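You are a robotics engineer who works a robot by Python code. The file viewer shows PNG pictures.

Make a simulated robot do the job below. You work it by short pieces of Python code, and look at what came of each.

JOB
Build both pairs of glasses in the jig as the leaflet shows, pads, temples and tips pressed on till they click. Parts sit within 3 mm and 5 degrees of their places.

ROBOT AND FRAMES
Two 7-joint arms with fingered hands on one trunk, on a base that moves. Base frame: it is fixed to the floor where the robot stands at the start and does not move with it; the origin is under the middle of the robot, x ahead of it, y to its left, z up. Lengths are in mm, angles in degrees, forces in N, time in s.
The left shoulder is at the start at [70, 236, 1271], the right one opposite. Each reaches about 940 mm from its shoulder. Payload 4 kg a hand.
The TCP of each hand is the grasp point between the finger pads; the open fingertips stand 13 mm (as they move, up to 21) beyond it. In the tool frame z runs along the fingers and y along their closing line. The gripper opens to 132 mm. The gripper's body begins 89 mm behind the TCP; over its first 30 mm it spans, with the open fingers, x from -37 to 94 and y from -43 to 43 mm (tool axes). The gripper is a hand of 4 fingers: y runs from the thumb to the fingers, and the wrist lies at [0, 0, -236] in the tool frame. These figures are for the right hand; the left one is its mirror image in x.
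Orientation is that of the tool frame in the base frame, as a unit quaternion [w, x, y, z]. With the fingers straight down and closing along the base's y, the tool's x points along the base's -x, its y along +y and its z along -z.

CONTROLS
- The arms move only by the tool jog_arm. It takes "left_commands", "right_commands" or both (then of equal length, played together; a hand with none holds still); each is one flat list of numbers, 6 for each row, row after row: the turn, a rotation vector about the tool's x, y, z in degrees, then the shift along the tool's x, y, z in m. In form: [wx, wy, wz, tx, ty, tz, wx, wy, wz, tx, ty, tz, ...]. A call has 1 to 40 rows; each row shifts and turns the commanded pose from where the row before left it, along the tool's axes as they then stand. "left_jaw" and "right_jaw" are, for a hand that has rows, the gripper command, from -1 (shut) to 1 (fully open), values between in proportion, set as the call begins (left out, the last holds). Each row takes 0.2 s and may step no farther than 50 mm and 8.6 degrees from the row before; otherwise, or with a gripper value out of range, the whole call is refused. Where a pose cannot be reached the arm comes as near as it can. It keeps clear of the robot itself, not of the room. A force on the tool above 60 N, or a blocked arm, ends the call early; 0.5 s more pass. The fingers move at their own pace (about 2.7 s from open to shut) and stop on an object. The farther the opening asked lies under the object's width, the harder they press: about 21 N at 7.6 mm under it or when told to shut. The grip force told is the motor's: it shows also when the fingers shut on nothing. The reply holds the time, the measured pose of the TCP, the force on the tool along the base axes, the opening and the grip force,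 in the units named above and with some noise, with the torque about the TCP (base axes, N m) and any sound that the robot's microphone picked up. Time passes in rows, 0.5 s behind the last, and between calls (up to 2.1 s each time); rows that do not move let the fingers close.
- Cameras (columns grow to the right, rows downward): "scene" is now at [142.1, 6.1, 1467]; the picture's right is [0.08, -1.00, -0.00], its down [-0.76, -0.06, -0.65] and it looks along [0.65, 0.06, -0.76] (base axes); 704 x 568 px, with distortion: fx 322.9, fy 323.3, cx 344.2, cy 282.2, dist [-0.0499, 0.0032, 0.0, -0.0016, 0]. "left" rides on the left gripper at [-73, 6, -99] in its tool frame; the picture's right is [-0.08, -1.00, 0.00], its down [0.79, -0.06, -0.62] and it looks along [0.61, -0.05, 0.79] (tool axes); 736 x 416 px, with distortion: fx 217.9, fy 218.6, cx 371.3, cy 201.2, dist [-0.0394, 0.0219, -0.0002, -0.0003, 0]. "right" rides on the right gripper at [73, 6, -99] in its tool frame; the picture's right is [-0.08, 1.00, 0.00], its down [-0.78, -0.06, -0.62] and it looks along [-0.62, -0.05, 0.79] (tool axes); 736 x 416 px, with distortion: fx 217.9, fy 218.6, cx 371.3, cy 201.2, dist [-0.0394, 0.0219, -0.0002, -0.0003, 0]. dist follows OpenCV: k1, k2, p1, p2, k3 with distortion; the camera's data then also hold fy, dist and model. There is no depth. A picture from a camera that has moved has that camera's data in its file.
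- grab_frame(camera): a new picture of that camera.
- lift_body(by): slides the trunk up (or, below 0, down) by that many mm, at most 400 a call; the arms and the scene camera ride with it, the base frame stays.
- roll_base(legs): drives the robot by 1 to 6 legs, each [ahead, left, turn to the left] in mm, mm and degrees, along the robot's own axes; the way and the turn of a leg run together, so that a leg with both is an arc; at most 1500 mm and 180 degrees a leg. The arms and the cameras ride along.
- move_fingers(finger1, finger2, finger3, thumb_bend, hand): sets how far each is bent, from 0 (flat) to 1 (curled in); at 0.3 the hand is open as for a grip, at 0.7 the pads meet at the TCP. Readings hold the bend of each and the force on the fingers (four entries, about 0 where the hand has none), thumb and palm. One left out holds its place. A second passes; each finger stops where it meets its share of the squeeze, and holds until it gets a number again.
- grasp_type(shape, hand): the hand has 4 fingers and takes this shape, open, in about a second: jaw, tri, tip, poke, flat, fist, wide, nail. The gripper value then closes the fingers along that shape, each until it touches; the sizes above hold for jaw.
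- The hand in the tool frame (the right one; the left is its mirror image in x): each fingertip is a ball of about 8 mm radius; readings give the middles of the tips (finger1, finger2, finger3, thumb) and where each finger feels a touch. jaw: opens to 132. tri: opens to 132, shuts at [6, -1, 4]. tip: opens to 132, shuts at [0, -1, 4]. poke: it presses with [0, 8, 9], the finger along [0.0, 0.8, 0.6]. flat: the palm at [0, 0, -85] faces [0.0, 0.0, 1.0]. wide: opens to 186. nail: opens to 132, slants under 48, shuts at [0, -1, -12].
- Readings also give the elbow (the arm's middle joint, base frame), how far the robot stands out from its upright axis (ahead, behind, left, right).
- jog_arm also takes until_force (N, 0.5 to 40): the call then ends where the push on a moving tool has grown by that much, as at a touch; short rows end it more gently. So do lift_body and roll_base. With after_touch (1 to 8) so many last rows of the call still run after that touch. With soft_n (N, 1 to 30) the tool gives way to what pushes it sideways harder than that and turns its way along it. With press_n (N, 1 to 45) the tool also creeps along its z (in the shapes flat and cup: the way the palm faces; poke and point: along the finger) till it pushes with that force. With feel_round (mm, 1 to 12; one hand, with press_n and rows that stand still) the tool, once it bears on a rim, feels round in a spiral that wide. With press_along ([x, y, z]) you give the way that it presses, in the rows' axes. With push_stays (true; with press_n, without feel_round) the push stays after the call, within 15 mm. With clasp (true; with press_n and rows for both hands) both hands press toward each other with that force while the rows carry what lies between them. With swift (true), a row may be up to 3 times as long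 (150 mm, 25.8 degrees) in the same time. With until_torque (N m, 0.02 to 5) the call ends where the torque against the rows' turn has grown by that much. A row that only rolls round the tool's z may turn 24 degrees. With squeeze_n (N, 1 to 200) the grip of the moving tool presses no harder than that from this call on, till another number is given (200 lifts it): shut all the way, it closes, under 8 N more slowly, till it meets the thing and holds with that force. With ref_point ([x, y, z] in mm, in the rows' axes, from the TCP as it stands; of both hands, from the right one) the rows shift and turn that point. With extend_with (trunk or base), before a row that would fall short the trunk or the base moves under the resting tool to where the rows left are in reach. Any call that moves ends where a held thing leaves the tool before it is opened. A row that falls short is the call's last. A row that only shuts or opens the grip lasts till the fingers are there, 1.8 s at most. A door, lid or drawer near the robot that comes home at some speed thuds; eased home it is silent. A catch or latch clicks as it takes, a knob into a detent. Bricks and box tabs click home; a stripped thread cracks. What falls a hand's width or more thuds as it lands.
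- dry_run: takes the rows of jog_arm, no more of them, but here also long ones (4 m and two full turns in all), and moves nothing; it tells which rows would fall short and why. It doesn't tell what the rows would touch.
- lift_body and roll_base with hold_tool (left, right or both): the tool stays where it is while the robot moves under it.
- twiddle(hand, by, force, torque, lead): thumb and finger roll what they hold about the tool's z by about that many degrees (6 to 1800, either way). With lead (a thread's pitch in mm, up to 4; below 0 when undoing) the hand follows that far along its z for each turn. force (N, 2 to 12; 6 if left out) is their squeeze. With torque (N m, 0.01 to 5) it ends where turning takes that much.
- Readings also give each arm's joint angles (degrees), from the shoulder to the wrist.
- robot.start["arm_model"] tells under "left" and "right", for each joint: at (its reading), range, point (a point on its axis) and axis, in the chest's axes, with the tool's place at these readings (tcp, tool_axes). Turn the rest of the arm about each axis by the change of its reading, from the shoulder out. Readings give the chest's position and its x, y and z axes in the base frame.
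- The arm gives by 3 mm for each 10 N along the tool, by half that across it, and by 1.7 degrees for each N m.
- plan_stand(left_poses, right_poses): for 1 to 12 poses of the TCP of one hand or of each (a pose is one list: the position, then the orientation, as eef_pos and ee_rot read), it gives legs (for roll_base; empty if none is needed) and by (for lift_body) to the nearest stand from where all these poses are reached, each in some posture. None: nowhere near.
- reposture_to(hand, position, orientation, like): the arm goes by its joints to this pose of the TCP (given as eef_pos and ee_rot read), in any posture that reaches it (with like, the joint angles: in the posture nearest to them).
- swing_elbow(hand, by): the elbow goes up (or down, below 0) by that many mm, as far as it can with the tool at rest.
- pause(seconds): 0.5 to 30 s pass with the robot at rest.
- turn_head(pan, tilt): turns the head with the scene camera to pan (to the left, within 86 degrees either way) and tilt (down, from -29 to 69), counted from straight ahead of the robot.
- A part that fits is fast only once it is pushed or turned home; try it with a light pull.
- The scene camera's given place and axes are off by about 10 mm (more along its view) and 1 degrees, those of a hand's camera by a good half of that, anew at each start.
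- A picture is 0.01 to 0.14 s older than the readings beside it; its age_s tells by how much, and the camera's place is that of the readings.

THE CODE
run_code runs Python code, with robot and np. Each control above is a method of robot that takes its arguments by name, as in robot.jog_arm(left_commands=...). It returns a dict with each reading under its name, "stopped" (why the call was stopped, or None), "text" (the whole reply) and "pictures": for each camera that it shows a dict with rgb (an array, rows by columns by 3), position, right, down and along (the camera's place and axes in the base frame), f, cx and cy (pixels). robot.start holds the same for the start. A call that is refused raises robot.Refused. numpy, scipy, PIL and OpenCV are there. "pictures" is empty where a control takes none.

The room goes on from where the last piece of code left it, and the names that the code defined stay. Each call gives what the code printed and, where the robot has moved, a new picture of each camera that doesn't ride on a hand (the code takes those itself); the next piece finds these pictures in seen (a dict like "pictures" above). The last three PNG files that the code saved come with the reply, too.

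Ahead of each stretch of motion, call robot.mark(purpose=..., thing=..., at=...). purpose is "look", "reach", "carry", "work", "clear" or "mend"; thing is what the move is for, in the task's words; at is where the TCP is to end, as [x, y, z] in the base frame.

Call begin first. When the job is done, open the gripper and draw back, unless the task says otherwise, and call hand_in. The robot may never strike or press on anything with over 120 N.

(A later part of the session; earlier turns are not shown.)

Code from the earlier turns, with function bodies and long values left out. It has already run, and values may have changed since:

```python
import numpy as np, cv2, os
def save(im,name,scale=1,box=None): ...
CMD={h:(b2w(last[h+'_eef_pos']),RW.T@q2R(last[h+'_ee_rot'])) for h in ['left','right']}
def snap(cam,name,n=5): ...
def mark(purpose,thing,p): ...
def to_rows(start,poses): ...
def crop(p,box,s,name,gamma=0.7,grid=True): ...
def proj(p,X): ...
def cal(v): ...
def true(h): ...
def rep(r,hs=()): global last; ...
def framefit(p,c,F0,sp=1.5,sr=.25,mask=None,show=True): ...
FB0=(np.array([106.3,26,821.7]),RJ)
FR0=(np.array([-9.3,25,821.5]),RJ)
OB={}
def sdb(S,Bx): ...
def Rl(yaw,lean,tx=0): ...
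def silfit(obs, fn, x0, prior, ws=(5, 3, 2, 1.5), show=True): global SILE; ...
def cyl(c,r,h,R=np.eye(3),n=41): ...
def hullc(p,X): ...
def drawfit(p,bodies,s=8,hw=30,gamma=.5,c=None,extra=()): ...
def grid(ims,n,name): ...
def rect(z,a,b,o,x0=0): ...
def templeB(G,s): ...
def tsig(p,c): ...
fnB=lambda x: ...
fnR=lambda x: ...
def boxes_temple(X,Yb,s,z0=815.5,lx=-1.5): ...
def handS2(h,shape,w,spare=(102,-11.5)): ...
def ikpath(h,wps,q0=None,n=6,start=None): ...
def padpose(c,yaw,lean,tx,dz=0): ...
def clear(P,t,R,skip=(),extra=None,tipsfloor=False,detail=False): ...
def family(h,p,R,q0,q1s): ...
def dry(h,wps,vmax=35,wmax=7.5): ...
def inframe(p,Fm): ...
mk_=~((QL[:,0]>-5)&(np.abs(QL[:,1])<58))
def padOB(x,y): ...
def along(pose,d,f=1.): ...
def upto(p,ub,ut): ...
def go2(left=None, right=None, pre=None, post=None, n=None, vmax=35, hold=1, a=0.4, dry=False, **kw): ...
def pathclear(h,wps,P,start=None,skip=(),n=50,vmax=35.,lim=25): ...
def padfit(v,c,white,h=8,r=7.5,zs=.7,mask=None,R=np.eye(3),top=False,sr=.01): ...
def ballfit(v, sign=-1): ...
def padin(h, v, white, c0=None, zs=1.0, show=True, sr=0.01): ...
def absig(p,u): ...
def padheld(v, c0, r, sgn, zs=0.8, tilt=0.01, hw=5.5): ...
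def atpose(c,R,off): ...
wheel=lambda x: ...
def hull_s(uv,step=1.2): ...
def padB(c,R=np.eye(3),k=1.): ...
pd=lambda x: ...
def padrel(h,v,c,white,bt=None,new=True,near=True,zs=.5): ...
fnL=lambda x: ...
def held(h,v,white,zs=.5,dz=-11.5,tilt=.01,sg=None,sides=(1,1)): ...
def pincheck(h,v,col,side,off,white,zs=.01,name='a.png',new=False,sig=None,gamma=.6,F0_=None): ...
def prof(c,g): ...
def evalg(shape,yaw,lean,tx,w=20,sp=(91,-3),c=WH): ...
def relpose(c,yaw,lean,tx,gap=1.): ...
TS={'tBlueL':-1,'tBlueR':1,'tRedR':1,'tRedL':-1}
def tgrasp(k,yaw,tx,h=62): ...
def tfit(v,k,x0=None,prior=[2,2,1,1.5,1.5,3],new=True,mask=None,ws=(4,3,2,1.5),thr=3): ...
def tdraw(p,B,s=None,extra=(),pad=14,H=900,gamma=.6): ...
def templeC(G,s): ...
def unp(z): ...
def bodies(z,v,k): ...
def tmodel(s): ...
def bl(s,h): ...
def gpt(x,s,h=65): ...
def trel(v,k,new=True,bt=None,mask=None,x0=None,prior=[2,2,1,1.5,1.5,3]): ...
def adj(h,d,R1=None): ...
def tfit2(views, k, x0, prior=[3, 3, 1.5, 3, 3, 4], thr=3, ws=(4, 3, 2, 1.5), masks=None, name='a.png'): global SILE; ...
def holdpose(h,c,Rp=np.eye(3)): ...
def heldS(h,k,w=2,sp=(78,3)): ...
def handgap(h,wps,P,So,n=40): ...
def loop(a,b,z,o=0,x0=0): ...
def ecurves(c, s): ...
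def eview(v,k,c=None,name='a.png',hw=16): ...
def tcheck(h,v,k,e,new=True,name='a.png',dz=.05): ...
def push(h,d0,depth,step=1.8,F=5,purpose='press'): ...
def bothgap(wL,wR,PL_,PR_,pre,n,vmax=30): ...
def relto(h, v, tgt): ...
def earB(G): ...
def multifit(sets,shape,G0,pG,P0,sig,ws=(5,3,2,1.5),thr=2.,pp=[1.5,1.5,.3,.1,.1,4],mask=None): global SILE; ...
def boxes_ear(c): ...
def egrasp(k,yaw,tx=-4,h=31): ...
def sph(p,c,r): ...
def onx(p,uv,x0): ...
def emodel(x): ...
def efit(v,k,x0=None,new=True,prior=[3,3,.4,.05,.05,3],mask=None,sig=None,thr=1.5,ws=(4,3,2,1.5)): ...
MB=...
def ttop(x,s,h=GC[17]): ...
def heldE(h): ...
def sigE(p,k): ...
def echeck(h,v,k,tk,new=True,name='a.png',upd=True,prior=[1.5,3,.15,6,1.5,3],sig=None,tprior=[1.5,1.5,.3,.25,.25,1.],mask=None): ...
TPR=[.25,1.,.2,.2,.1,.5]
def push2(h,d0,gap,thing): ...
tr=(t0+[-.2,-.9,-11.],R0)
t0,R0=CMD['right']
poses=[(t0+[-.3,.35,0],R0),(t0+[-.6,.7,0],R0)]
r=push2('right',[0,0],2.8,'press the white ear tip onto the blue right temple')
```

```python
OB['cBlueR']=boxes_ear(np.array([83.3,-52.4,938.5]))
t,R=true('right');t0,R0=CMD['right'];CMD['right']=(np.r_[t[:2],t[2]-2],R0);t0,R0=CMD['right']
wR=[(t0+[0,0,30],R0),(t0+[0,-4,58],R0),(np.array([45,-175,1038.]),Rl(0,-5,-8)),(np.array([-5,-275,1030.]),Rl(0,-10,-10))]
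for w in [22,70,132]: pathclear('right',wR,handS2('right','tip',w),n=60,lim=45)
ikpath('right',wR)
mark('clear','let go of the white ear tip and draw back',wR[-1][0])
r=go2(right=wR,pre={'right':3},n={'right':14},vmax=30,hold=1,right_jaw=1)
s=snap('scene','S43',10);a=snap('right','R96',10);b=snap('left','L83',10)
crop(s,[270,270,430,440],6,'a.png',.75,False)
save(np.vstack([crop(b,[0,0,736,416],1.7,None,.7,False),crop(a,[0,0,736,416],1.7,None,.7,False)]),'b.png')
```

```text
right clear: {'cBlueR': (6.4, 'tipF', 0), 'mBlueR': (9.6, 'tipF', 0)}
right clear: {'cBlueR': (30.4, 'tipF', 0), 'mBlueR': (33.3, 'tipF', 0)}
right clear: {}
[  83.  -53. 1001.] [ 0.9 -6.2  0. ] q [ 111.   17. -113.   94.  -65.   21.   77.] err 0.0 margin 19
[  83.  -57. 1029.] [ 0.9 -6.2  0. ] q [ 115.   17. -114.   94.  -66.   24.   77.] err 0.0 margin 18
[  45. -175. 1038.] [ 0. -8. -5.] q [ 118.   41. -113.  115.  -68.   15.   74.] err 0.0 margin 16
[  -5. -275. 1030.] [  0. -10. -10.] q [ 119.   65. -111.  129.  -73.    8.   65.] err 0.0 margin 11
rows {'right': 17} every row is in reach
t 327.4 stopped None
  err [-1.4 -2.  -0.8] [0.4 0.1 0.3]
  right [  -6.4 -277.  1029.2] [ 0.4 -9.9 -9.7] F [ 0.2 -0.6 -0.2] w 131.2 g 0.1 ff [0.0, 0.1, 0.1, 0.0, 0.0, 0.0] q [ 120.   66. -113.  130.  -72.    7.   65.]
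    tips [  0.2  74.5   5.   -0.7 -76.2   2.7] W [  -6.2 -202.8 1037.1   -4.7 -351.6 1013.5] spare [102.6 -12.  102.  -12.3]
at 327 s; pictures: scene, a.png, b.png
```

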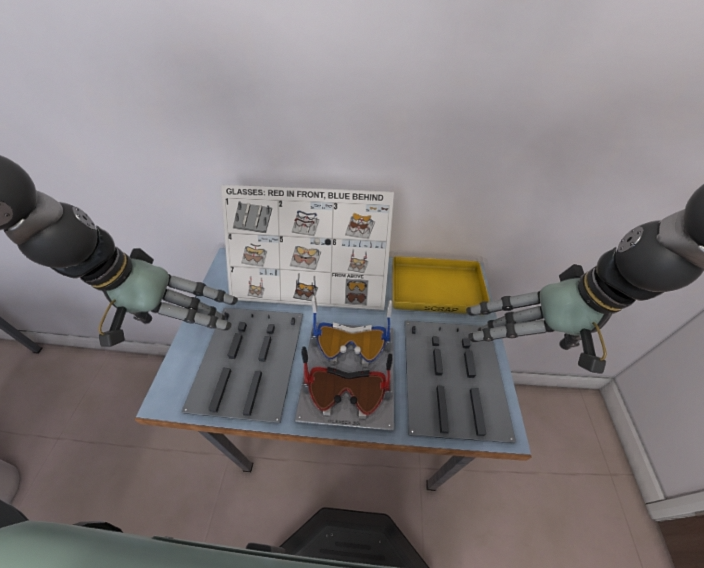

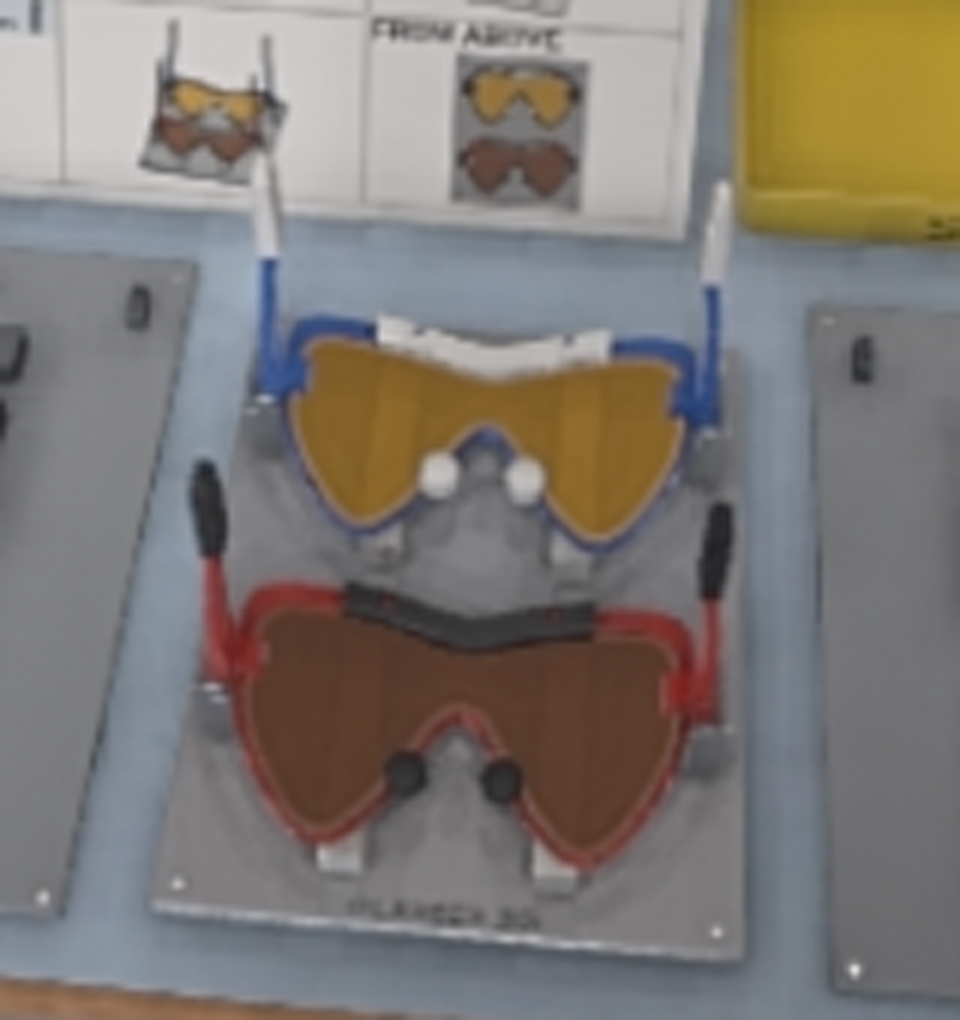

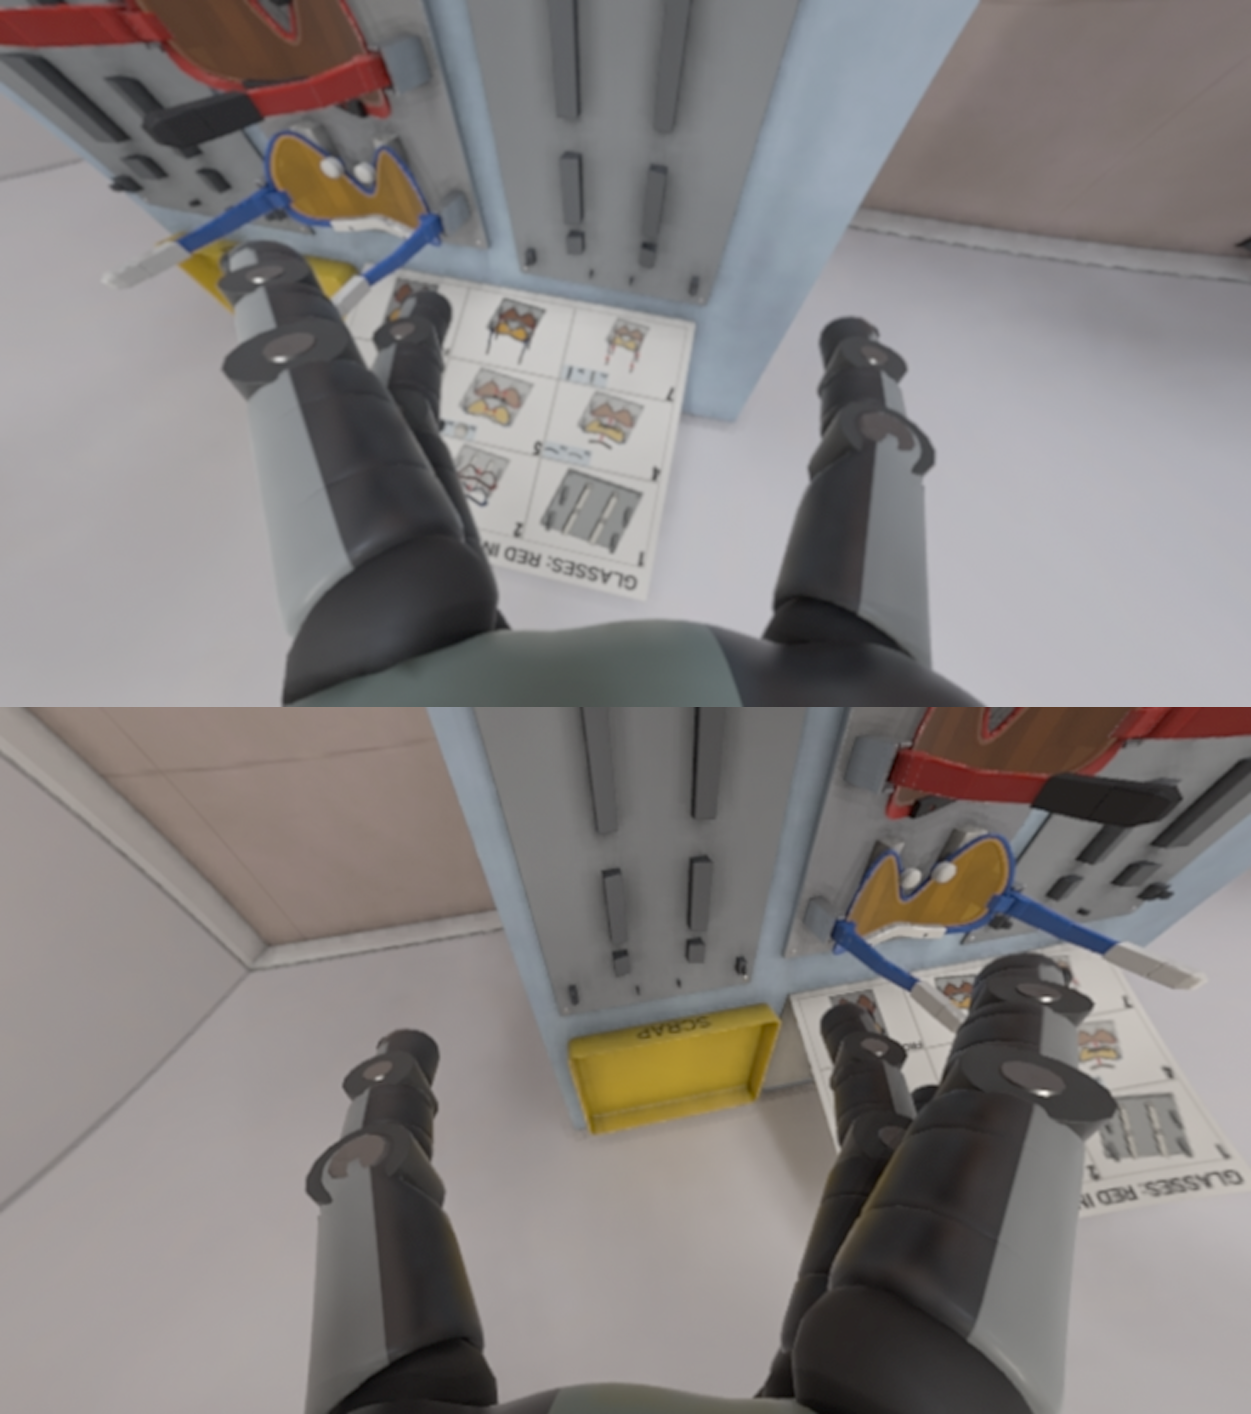

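```python
ims=[]
for v,box in [('L83',[0,0,280,200]),('R96',[456,0,736,200])]:
    p=cal(v);box=np.array(box);im=crop(p,box,3.4,None,.65,False)
    for k in MB:
        s=TS[k];x=MB[k];B=tmodel(s)(x)[:3]+emodel(np.r_[ttop(x,s,88.4),x[3:]])
        for X in B:
            if ((X-p['position'])@p['along']).min()<15: continue
            uv=(proj(p,hullc(p,X))-box[:2]+.5)*3.4-.5
            if np.abs(uv).max()<4000: cv2.polylines(im,[np.round(uv*8).astype(np.int32)],False,(0,255,0),1,cv2.LINE_AA,3)
    ims.append(im)
save(np.hstack(ims),'a.png')
for k,col,F0 in [('red','red',FR0),('blue','blue',FB0)]: framefit(cal('R95'),col,F0,mask=mk_,sr=.6)
for v,k in [('L83','tRedL'),('R96','tRedR'),('L83','tBlueR'),('R96','tBlueL'),('L83','tBlueL'),('R96','tBlueR')]:
    print(v,k,end=' ');tfit(v,k,x0=MB[k],new=False,prior=[1.5,1.5,1,1.5,1.5,1],mask=lambda q,Nn,X:(X[:,2]>865)&(X[:,2]<936))
# leaflet, rectified from close views
def leaf(v,box,res=.2):
    p=cal(v);U=np.arange(box[3],box[2],-res);Ys=np.arange(box[1],box[0],-res);YY,UU=np.meshgrid(Ys,U)
    P=np.c_[197.5+UU.ravel()*np.sin(np.radians(35)),YY.ravel(),800+UU.ravel()*np.cos(np.radians(35))]
    uv=proj(p,P).reshape(UU.shape+(2,)).astype(np.float32);return (np.clip(cv2.remap(p['rgb'].astype(np.float32)/255,uv[...,0],uv[...,1],cv2.INTER_CUBIC),0,1)**.8*255).astype(np.uint8)
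save(np.vstack([np.hstack([leaf('L60',[220,360,0,110]),leaf('L52',[100,240,0,110])]),np.hstack([leaf('L63',[220,360,0,110]),leaf('R88',[100,240,0,110])]),np.hstack([leaf('L79',[220,360,0,110]),leaf('L83',[100,240,0,110])])]),'b.png')
```

```text
[ -8.83  24.5  821.58] [0.06 0.04 0.16] medres 0.15 [15] sd [0.33 0.62 1.37 0.58 0.59 0.33]
[107.85  24.92 821.5 ] [0.05 0.23 0.36] medres 0.16 [94] sd [0.21 0.36 0.65 0.43 0.55 0.21]
L83 tRedL [-32.9  108.22 851.25  -0.16   0.42   0.48] medres 0.36 [0, 55, 54, 0, 0, 0] sd [0.54 1.25 0.88 1.31 0.45 0.99]
R96 tRedR [-31.91 -58.2  851.44  -0.08   0.21   0.9 ] medres 0.48 [0, 62, 62, 0, 0, 0] sd [0.45 1.3  0.88 1.35 0.38 0.99]
L83 tBlueR [ 85.95 -57.74 850.56  -0.2    0.34   0.34] medres 0.12 [0, 45, 39, 0, 0, 0] sd [0.78 1.31 0.95 1.34 0.74 0.99]
R96 tBlueL [ 84.7  109.11 850.68  -0.07  -0.21   0.37] medres 0.08 [0, 49, 44, 0, 0, 0] sd [0.7  1.34 0.93 1.36 0.66 0.99]
L83 tBlueL [ 83.75 108.11 850.39  -0.     0.2    0.14] medres 0.34 [0, 39, 36, 0, 0, 0] sd [1.   1.08 0.92 1.16 0.91 0.98]
R96 tBlueR [ 85.61 -57.71 850.45   0.26   0.57   0.59] medres 0.21 [0, 39, 38, 0, 0, 0] sd [0.93 1.1  0.92 1.18 0.83 0.97]
at 327 s; pictures: a.png, b.png
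```

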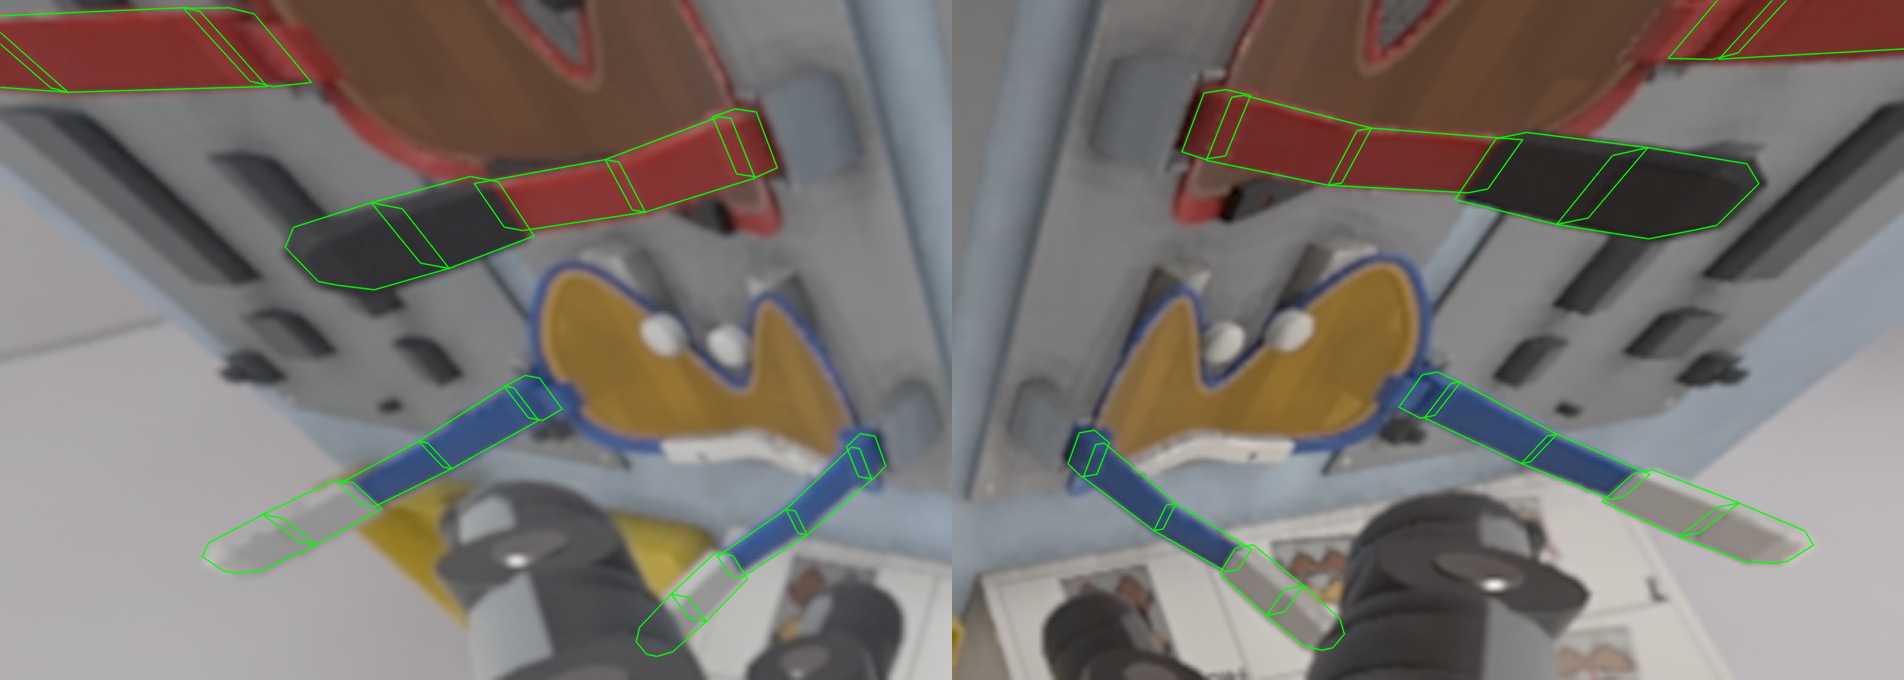

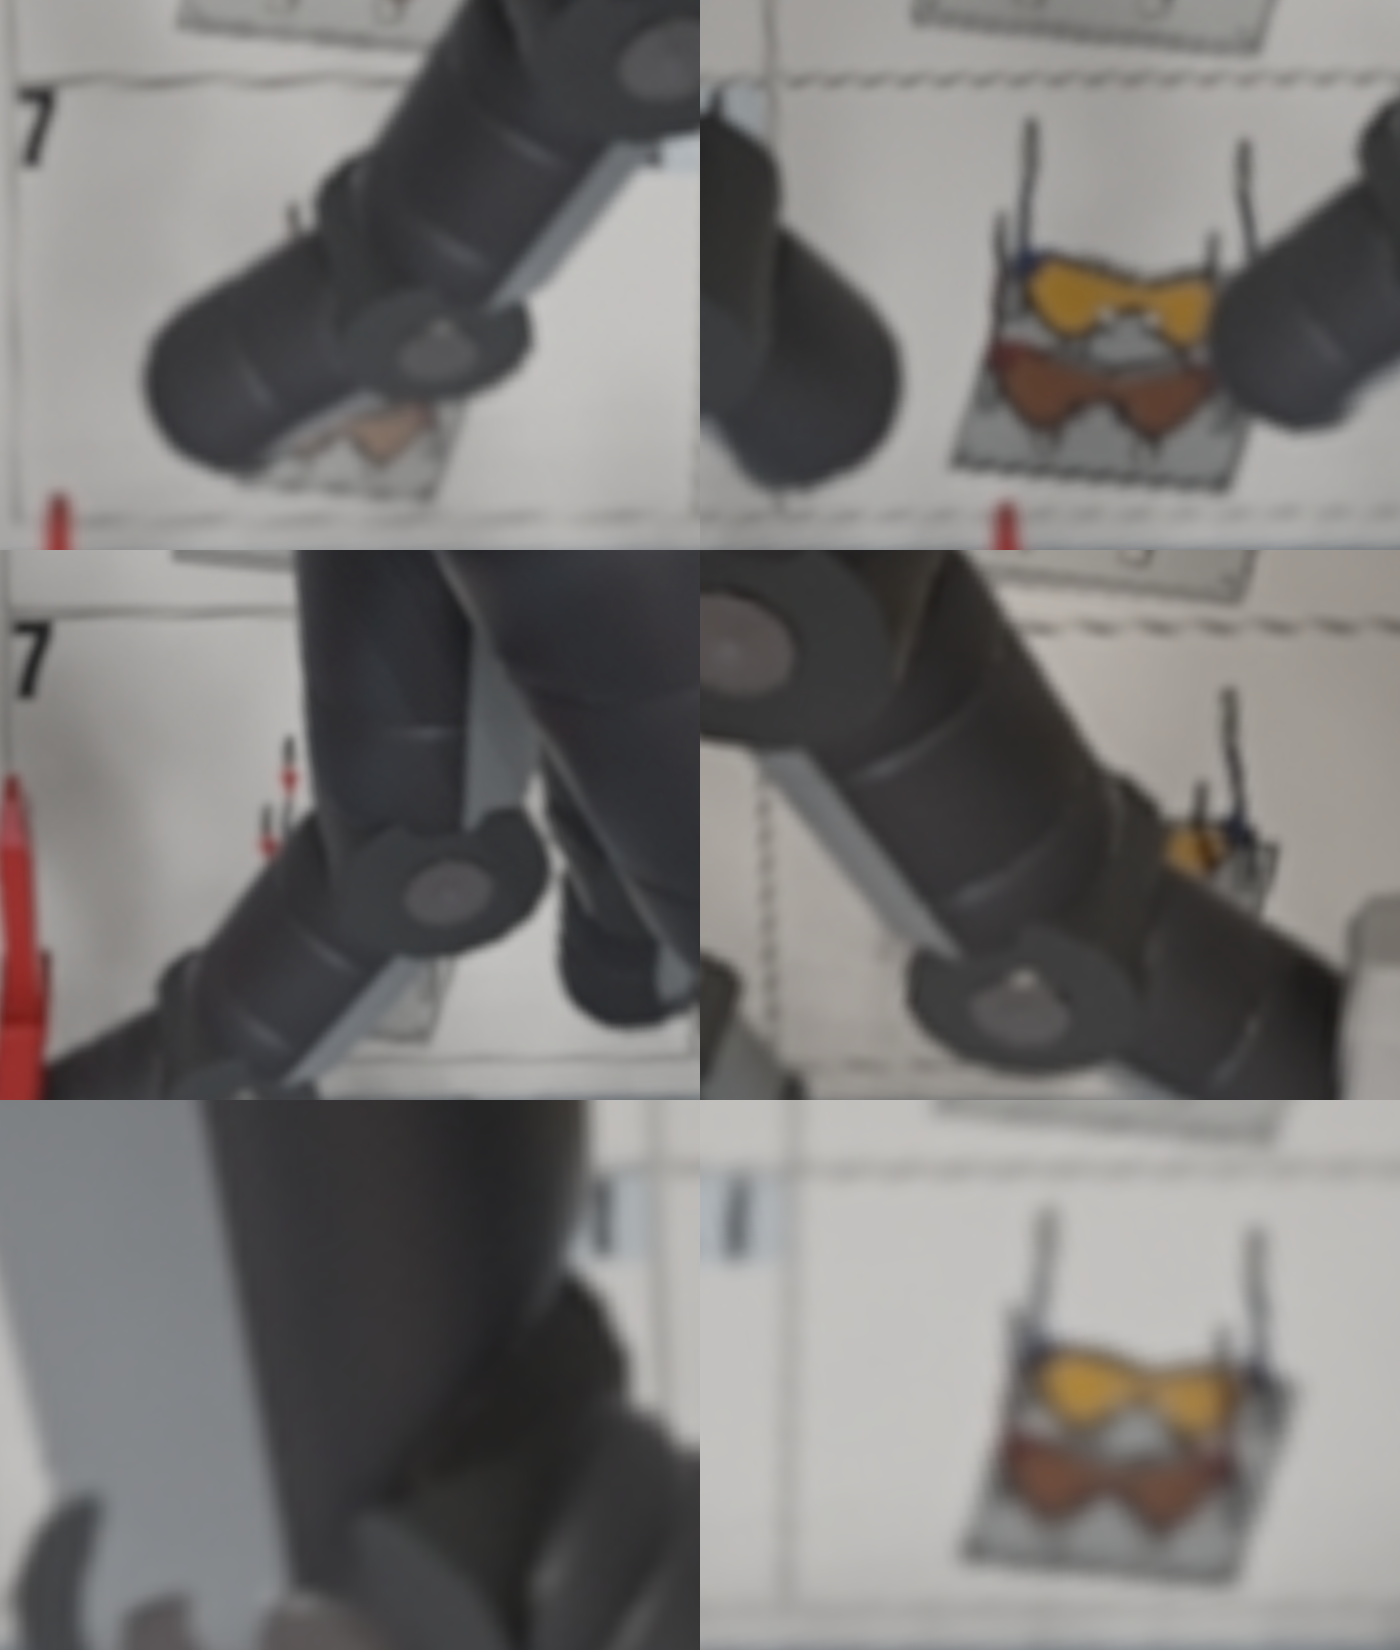

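Request:
hand_in()

```text
Handed in.
```

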